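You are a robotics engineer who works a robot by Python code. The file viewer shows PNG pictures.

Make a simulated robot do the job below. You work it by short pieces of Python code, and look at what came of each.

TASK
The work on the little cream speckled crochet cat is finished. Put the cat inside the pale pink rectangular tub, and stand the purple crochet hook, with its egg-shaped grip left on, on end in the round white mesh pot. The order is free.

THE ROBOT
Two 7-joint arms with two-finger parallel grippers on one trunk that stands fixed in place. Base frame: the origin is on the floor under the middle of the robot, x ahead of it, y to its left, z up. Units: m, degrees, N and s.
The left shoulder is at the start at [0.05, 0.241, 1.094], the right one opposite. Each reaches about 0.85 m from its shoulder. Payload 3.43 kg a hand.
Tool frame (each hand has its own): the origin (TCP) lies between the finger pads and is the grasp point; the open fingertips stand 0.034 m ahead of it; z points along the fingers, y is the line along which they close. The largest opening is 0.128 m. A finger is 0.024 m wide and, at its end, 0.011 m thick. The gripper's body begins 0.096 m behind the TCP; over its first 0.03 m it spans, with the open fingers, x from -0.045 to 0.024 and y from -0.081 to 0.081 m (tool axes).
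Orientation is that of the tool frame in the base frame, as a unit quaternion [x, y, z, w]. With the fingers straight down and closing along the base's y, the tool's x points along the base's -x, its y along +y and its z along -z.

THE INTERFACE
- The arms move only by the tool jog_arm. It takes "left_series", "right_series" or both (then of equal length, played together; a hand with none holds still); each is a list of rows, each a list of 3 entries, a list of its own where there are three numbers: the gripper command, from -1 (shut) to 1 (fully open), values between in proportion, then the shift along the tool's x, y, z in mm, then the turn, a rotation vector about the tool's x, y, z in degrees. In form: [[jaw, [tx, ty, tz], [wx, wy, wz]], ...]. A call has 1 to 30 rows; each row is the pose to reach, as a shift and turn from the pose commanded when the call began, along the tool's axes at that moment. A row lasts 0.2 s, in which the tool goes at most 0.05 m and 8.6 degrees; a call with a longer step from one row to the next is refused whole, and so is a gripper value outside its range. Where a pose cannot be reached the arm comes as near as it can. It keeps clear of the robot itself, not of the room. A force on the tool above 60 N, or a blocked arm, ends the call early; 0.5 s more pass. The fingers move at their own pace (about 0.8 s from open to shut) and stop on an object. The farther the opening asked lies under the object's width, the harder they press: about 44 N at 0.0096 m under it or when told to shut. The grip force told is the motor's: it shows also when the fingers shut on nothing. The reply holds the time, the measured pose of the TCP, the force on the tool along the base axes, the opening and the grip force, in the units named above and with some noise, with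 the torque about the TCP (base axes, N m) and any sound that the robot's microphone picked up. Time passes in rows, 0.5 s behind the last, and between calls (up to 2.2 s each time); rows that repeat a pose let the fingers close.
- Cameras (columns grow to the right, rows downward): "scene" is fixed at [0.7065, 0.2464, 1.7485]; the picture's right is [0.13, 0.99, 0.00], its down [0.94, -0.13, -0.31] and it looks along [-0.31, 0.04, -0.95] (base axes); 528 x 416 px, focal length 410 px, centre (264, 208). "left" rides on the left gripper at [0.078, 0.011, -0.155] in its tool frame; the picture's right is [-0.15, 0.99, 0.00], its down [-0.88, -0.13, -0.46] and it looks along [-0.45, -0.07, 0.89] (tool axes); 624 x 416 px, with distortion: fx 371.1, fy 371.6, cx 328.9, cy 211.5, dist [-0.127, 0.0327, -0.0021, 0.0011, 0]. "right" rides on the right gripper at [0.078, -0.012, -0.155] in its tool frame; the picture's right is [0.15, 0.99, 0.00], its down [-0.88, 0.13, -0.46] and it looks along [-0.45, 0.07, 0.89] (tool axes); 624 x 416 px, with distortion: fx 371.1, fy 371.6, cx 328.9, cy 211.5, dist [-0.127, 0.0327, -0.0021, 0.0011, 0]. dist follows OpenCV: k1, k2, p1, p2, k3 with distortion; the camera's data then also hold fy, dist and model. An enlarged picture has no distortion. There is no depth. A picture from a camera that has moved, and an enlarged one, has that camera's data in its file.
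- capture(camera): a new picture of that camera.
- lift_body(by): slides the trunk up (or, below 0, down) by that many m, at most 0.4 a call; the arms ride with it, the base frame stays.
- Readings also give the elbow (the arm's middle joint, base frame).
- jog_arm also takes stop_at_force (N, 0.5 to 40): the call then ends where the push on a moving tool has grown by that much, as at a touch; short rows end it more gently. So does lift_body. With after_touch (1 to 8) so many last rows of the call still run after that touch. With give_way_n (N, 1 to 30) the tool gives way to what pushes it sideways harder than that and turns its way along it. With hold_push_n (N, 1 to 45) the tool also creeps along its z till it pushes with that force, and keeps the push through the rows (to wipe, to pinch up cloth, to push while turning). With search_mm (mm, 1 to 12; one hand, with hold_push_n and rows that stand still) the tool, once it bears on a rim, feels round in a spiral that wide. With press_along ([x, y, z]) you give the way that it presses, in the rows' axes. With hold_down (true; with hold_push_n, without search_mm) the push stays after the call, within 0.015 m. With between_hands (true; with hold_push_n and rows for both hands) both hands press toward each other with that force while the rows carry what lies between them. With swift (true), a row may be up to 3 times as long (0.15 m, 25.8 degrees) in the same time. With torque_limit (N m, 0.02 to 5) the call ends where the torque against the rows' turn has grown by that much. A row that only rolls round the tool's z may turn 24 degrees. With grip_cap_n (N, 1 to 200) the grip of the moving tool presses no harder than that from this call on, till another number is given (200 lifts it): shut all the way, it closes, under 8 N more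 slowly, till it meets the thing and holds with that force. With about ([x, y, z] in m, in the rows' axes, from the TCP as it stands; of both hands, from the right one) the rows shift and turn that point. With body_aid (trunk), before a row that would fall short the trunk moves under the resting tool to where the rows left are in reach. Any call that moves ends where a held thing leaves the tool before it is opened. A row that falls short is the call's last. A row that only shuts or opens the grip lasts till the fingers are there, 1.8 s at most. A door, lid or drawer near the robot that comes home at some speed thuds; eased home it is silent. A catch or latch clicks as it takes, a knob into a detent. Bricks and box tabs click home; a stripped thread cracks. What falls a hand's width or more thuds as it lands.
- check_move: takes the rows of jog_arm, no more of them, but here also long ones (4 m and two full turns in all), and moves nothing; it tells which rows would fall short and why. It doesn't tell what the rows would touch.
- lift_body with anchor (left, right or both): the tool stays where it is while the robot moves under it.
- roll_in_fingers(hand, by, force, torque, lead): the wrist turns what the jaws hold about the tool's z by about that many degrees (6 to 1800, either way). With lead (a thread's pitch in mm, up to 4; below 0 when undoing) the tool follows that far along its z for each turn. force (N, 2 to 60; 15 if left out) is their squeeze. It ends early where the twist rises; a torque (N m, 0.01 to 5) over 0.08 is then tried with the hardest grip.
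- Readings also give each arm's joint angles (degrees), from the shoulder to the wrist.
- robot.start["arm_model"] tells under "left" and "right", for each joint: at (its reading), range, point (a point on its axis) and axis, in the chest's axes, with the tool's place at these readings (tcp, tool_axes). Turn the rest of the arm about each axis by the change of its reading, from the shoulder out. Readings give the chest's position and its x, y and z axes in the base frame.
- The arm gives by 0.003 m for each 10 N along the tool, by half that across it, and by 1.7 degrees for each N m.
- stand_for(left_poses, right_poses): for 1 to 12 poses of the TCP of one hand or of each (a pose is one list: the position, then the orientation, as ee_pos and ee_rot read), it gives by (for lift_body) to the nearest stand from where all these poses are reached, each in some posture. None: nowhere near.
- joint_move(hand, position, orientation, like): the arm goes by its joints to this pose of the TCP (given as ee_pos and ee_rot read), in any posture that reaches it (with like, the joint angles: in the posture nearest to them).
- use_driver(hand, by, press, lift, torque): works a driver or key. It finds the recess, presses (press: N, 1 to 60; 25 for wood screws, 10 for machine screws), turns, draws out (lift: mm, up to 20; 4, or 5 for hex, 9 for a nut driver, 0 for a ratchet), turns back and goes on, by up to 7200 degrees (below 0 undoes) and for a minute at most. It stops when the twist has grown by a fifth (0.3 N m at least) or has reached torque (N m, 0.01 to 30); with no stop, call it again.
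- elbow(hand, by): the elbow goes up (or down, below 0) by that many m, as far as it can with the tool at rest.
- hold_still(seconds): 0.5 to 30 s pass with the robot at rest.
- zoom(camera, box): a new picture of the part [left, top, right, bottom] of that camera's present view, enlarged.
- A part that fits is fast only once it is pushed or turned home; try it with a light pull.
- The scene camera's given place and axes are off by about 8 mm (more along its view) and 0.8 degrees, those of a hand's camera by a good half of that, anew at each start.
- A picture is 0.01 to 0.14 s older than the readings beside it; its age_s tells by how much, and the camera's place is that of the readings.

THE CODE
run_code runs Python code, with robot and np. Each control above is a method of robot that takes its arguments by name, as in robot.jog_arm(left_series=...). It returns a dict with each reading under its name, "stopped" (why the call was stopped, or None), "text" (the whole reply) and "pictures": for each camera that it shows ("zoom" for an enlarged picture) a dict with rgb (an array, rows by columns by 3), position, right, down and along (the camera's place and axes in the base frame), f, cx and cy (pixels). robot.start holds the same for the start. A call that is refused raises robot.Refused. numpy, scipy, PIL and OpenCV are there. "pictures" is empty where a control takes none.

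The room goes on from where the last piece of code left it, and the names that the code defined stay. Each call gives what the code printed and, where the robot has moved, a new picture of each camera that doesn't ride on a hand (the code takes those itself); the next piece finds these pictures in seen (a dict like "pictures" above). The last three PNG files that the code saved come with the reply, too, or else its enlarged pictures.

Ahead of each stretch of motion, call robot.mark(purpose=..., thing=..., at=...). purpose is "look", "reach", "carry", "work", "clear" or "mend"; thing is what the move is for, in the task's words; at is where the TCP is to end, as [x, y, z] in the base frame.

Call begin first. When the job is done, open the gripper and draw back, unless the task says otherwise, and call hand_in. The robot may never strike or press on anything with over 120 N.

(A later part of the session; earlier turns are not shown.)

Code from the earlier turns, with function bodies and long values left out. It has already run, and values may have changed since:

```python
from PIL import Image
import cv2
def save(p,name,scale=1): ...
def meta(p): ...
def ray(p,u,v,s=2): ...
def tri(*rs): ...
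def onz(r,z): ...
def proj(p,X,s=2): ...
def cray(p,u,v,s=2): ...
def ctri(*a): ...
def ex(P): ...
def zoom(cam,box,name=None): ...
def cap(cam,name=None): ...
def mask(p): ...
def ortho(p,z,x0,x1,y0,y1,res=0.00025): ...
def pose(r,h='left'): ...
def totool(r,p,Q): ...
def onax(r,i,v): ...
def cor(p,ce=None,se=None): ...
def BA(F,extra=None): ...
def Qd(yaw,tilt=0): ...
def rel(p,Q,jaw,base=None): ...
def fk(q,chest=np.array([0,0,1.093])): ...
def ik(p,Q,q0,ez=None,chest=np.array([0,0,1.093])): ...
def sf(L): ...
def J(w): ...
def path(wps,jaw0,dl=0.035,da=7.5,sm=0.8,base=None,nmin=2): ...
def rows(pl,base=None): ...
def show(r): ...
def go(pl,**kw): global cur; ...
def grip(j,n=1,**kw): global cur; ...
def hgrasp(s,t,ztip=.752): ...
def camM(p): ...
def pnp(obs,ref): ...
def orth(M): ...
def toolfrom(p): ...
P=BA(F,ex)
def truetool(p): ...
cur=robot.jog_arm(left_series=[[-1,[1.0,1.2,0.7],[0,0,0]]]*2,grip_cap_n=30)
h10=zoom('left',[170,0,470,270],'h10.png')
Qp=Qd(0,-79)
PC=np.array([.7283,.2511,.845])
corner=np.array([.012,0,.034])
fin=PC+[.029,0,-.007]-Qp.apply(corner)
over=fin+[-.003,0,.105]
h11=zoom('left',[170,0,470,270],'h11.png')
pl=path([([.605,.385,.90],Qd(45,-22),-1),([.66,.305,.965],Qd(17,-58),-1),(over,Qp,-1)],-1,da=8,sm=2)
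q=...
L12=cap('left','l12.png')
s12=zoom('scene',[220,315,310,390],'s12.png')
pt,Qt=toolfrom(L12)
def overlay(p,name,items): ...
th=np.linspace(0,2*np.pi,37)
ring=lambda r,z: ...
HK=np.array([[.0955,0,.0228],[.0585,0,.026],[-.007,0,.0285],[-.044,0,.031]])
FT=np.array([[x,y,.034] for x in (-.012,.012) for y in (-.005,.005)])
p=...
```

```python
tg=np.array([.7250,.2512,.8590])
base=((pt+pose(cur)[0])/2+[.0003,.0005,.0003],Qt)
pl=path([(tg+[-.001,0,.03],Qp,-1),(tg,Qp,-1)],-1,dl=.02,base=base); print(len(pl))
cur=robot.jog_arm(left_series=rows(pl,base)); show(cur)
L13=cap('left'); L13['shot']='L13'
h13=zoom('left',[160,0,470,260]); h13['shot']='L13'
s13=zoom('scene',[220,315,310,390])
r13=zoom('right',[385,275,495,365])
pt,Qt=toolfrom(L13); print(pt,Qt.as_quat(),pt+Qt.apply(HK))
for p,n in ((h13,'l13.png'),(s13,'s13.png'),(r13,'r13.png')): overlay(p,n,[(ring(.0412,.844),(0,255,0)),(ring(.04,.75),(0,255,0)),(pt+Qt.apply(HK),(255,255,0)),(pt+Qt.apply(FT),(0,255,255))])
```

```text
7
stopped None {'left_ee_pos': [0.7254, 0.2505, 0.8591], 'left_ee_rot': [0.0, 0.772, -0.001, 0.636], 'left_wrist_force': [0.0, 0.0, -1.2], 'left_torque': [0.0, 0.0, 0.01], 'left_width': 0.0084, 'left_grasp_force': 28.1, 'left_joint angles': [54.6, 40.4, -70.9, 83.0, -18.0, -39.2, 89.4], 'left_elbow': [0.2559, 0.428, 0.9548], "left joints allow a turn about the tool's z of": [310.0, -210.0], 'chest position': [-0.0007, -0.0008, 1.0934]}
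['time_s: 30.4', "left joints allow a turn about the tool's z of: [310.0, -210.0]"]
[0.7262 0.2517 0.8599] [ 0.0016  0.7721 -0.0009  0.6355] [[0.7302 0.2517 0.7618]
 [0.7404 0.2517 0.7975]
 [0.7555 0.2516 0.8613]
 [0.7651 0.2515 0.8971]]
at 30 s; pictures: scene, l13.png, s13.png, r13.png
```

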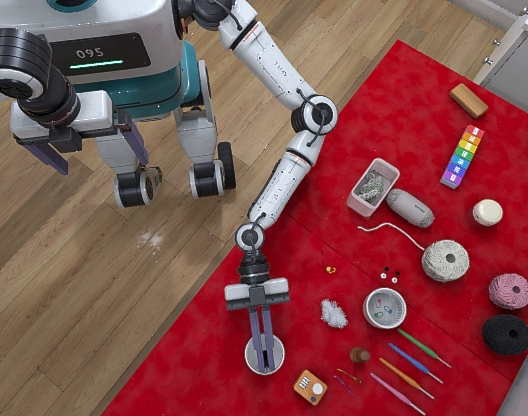

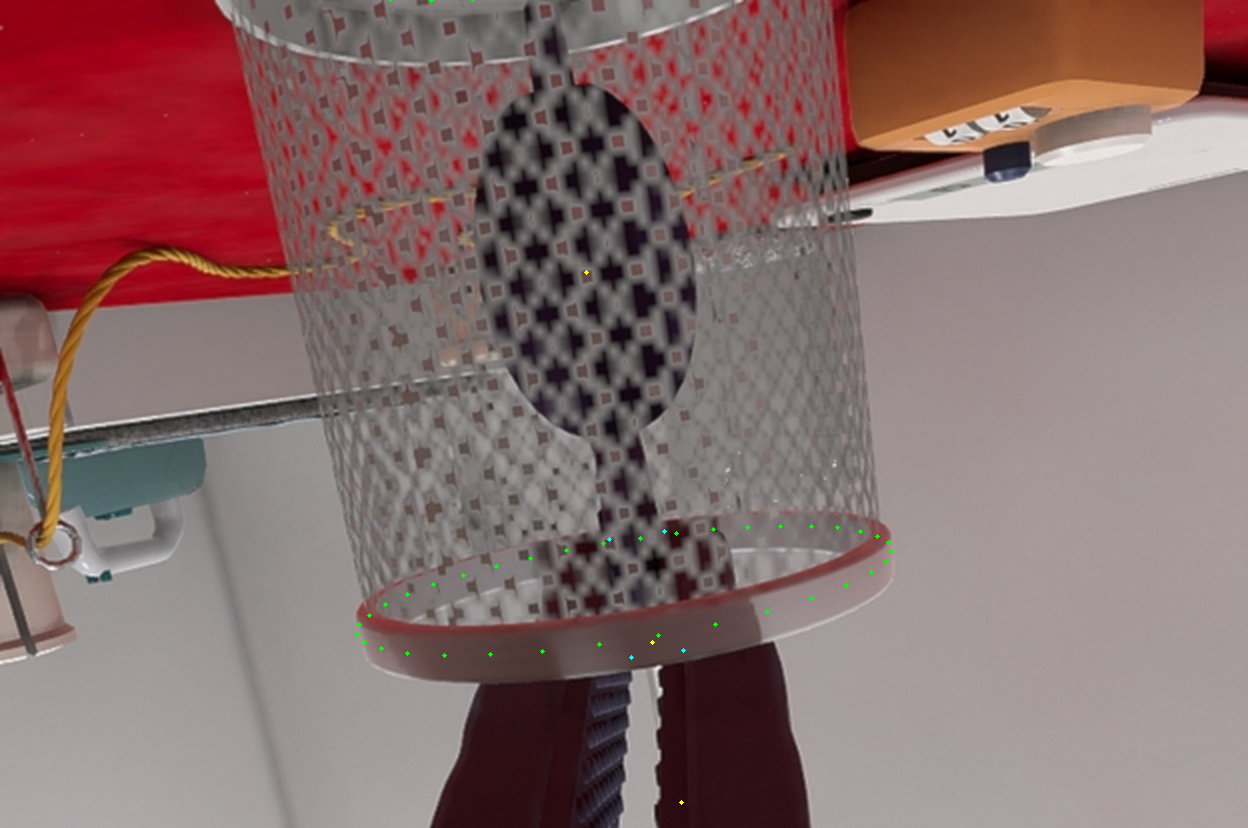

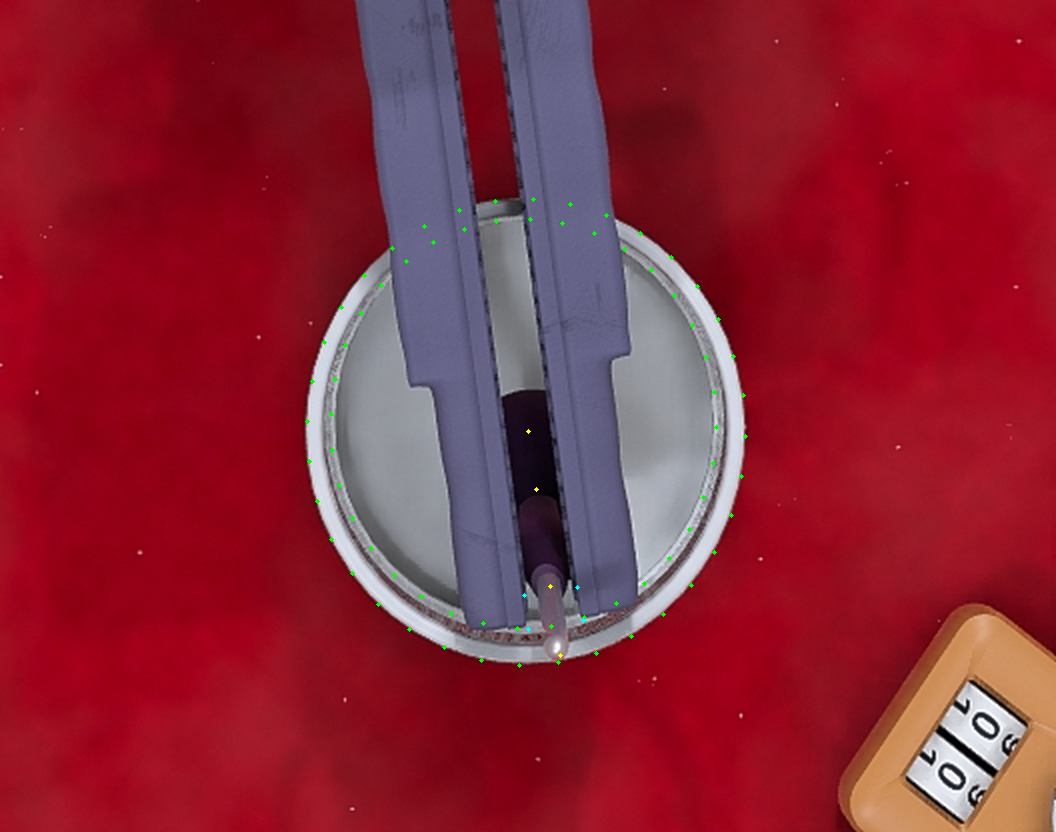

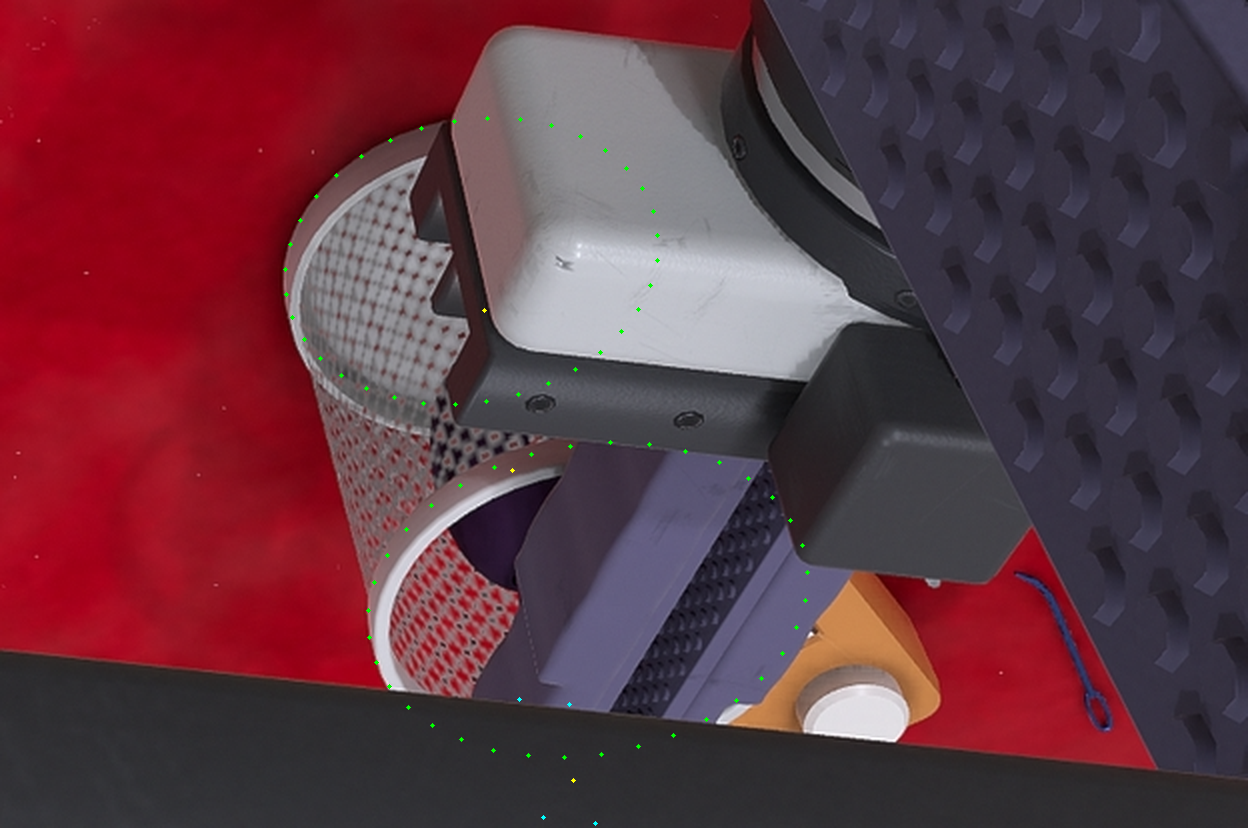

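```python
dv=(Qp.inv().apply([-.0012,-.0004,-.0025])*1000).tolist()
cur=robot.jog_arm(left_series=[[-1,dv,[0,0,0]],[J(.015),dv,[0,0,0]],[J(.015),dv,[0,0,0]]]); show(cur)
h14=zoom('left',[160,0,470,260],'l14.png'); h14['shot']='L14'
s14=zoom('scene',[220,315,310,390],'s14.png')
```

```text
stopped None {'left_ee_pos': [0.7253, 0.2503, 0.8566], 'left_ee_rot': [0.001, 0.772, -0.002, 0.636], 'left_wrist_force': [0.3, 0.6, -0.6], 'left_mean force': [0.19, 0.24, 0.08], 'left_torque': [0.02, -0.01, -0.01], 'left_width': 0.0158, 'left_grasp_force': 0.1, 'left_joint angles': [54.2, 40.4, -70.7, 83.1, -18.4, -39.3, 89.7], 'left_elbow': [0.2557, 0.429, 0.9537], "left joints allow a turn about the tool's z of": [320.0, -210.0], 'chest position': [-0.0007, -0.0008, 1.0934]}
['time_s: 31.3', "left joints allow a turn about the tool's z of: [320.0, -210.0]"]
at 31 s; pictures: scene, l14.png, s14.png
```

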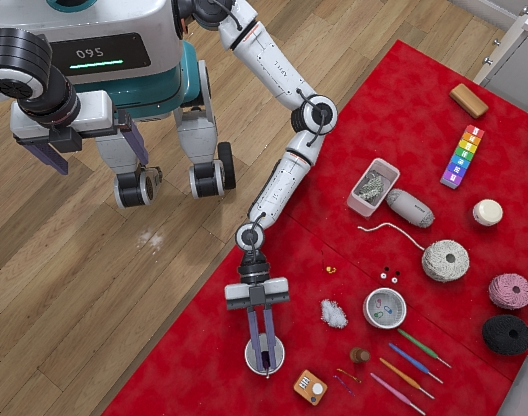

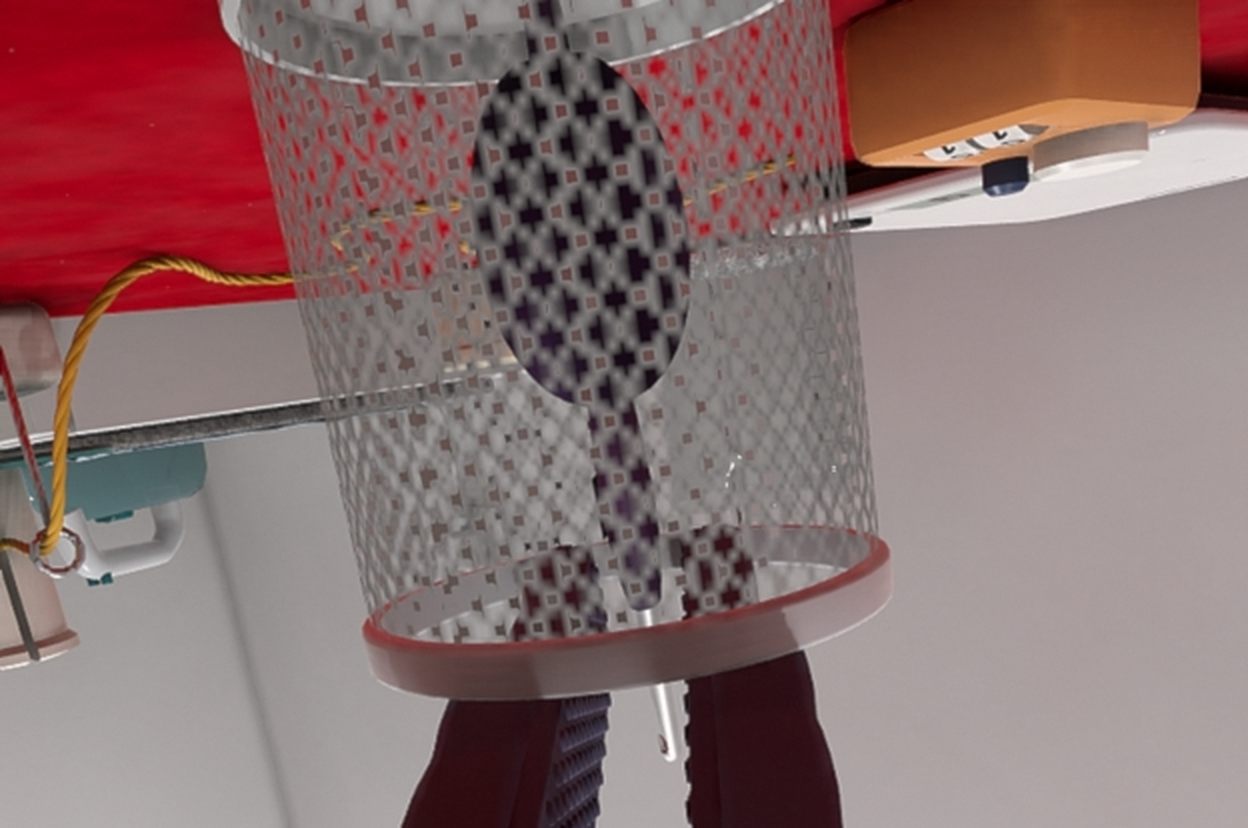

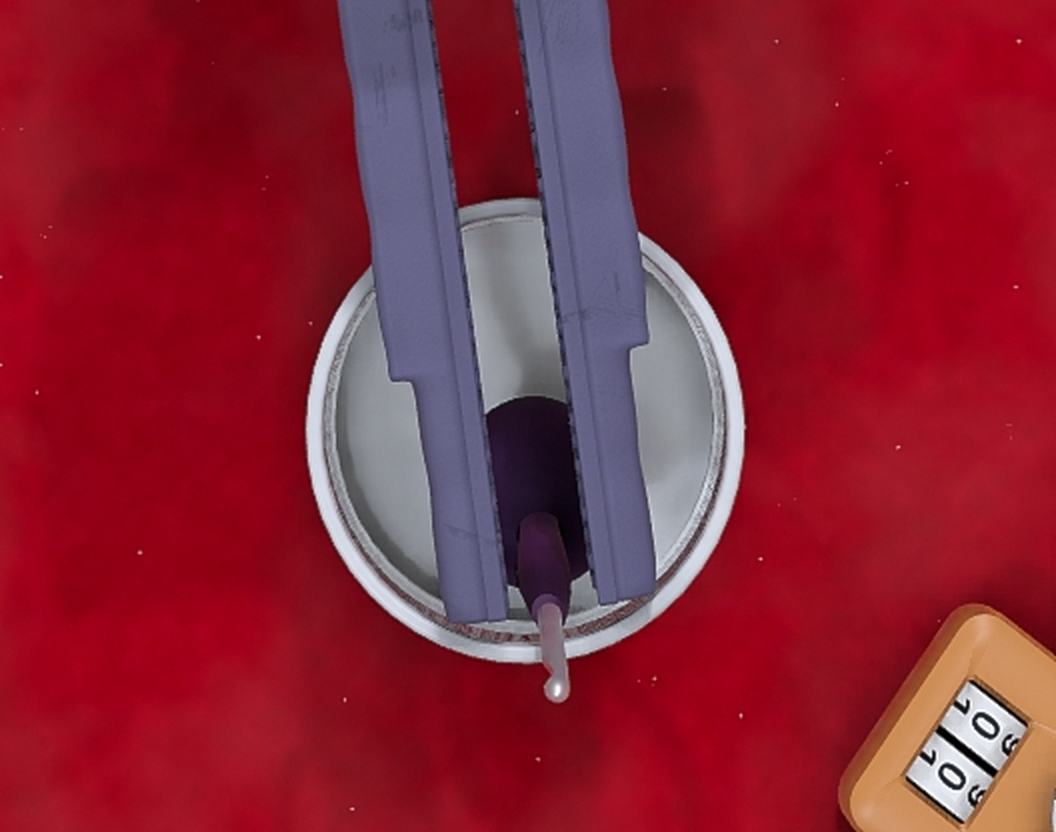

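```python
robot.mark(purpose='clear',thing='purple crochet hook',at=[.59,.255,.96])
pl=path([([.708,.2505,.876],Qp,J(.016)),([.68,.2505,.90],Qd(0,-76),J(.04)),([.59,.255,.96],Qd(0,-55),1)],J(.016),dl=.028,sm=.6); print(len(pl),[np.round(p,3) for p,_,_ in pl[:4]])
print(robot.check_move(left_series=rows(pl))['text'])
go(pl,grip_cap_n=200)
L15=cap('left','l15.png'); L15['shot']='L15'
s15=zoom('scene',[220,315,310,390],'s15.png')
s16=zoom('scene',[230,130,528,416],'s16.png')
```

```text
8 [array([0.717, 0.25 , 0.866]), array([0.7  , 0.25 , 0.883]), array([0.679, 0.251, 0.9  ]), array([0.657, 0.252, 0.915])]
every row is in reach
stopped None {'left_ee_pos': [0.5885, 0.2537, 0.9617], 'left_ee_rot': [0.0, 0.886, 0.002, 0.463], 'left_wrist_force': [-0.4, -0.1, -0.3], 'left_torque': [0.0, 0.02, 0.0], 'left_width': 0.1278, 'left_grasp_force': 0.0, 'left_joint angles': [74.8, 58.7, -71.5, 118.9, 37.3, -70.5, 63.8], 'left_elbow': [0.2234, 0.4952, 1.0529], "left joints allow a turn about the tool's z of": [270.0, -190.0], 'chest position': [-0.0004, 0.0003, 1.0931]}
['time_s: 33.5', "left joints allow a turn about the tool's z of: [270.0, -190.0]"]
at 34 s; pictures: scene, l15.png, s15.png, s16.png
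```

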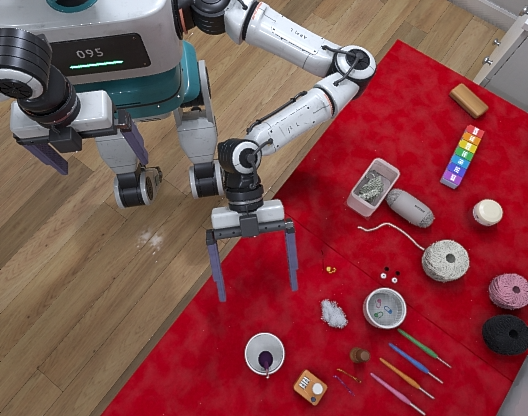

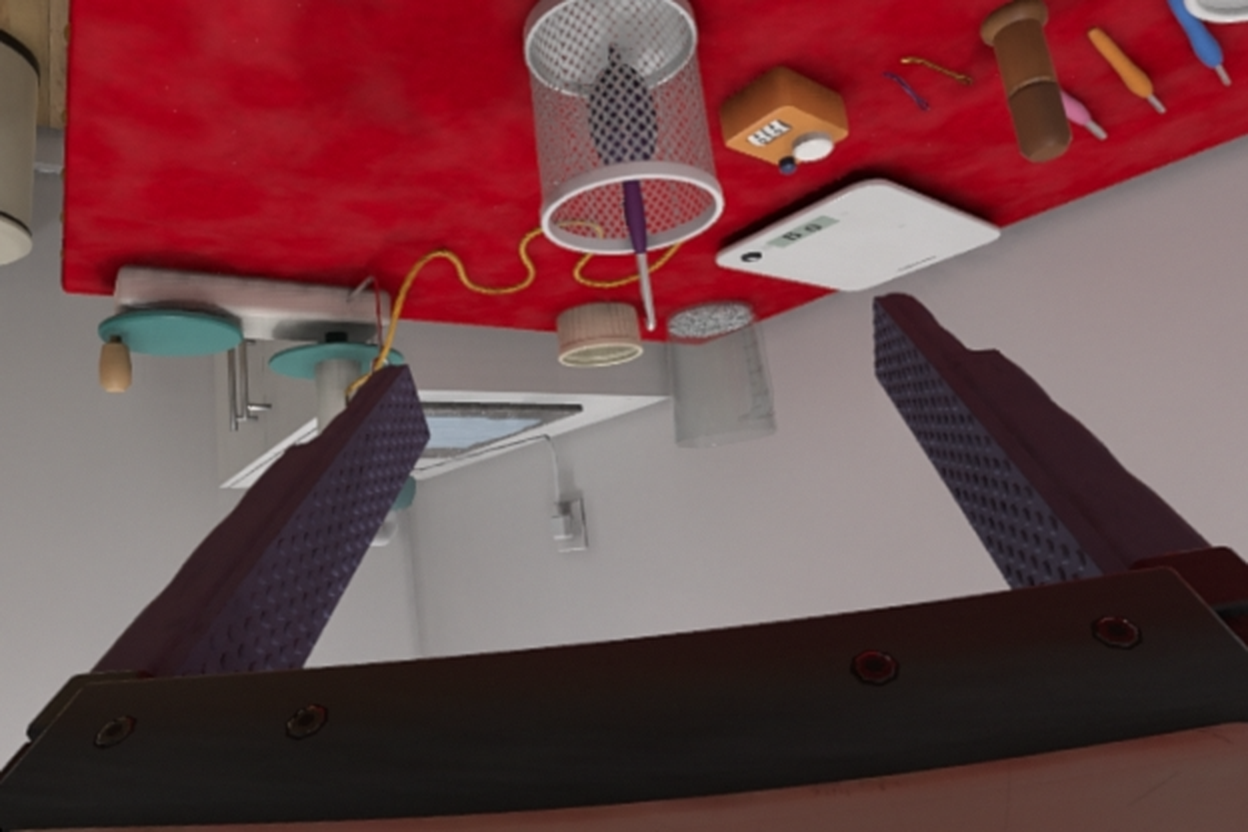

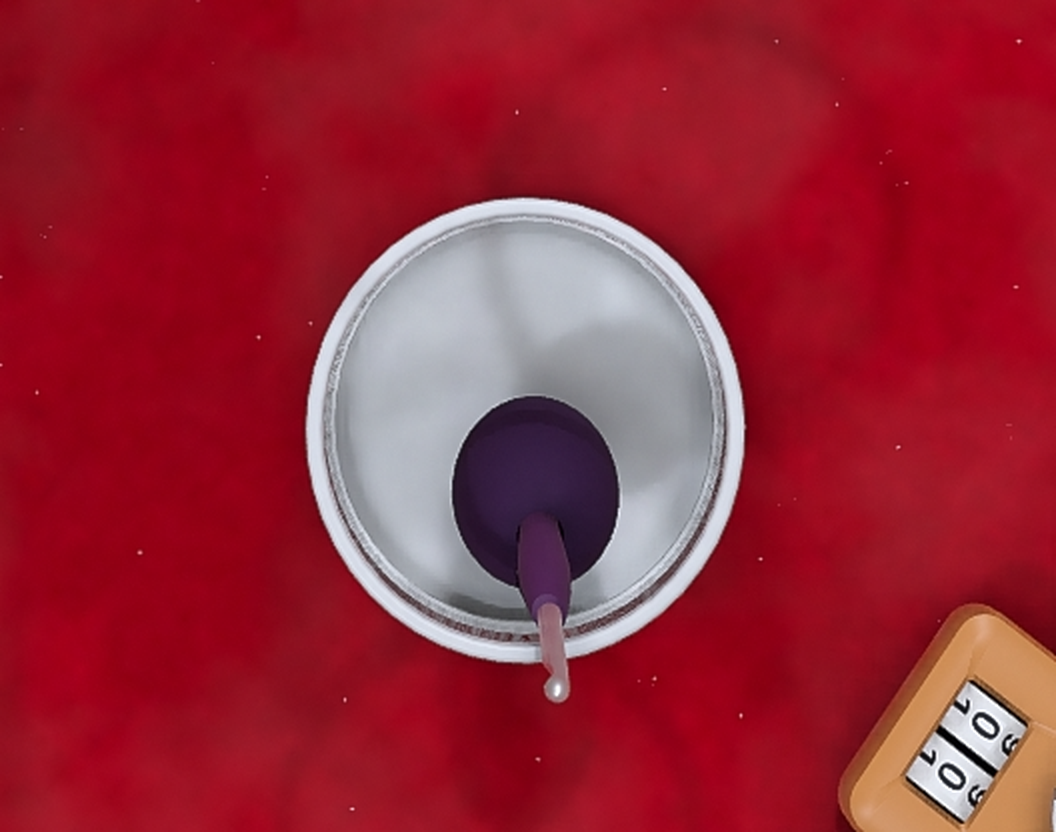

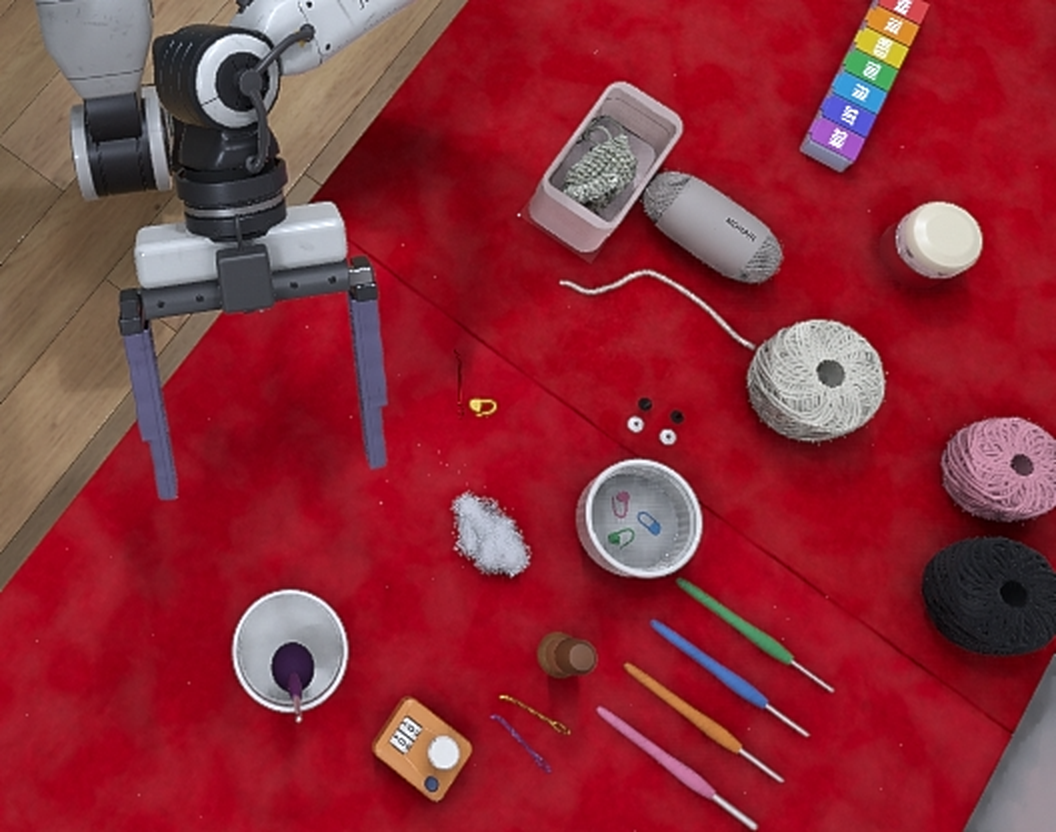

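```python
a=ctri((s15,557,691),(L15,651,331)); b=ctri((s15,536,493),(L15,622,113)); print(a,b)
u=(a[0]-b[0]); u/=np.linalg.norm(u); print('lean',np.degrees(np.arccos(u[2])),'butt',a[0]-u*.139)
s17=zoom('scene',[330,148,430,228],'s17.png')
```

```text
(array([0.7713, 0.2502, 0.8885]), [np.float64(0.2), np.float64(0.2)]) (array([0.7415, 0.2515, 0.7861]), [np.float64(0.1), np.float64(0.1)])
lean 16.253138332596222 butt [0.7324 0.2518 0.7551]
at 34 s; pictures: s17.png
```

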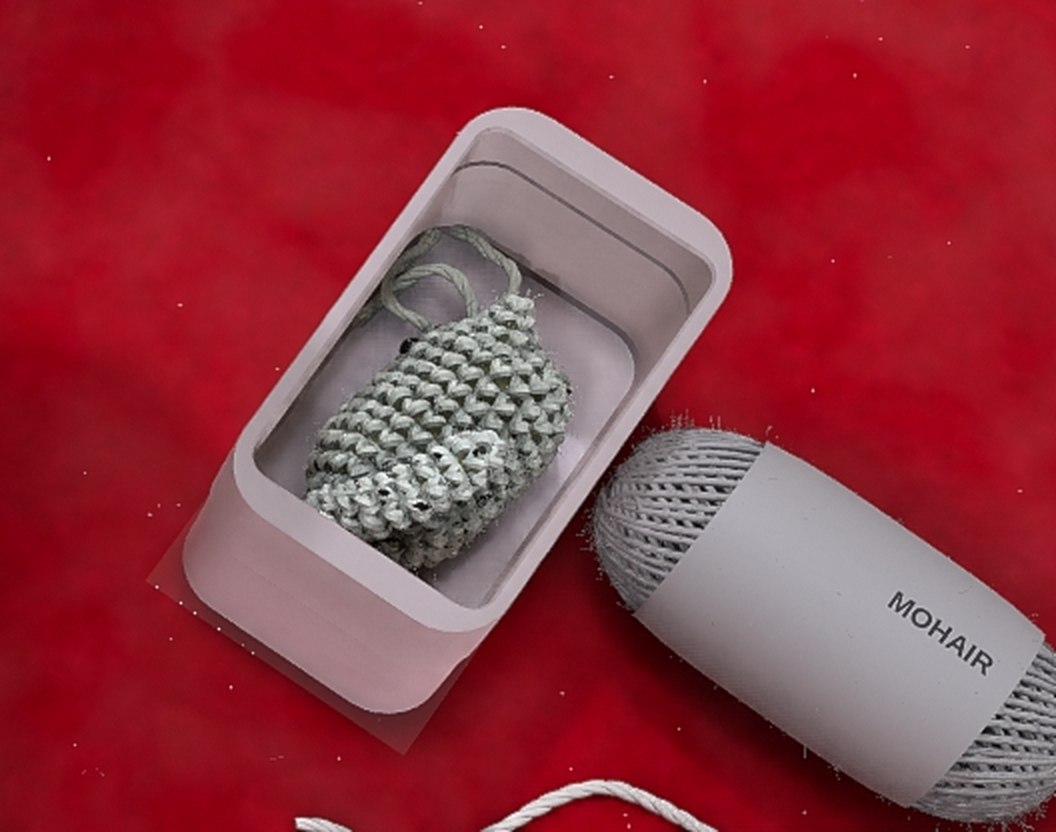

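Request:
hand_in()

```text
Handed in.
```

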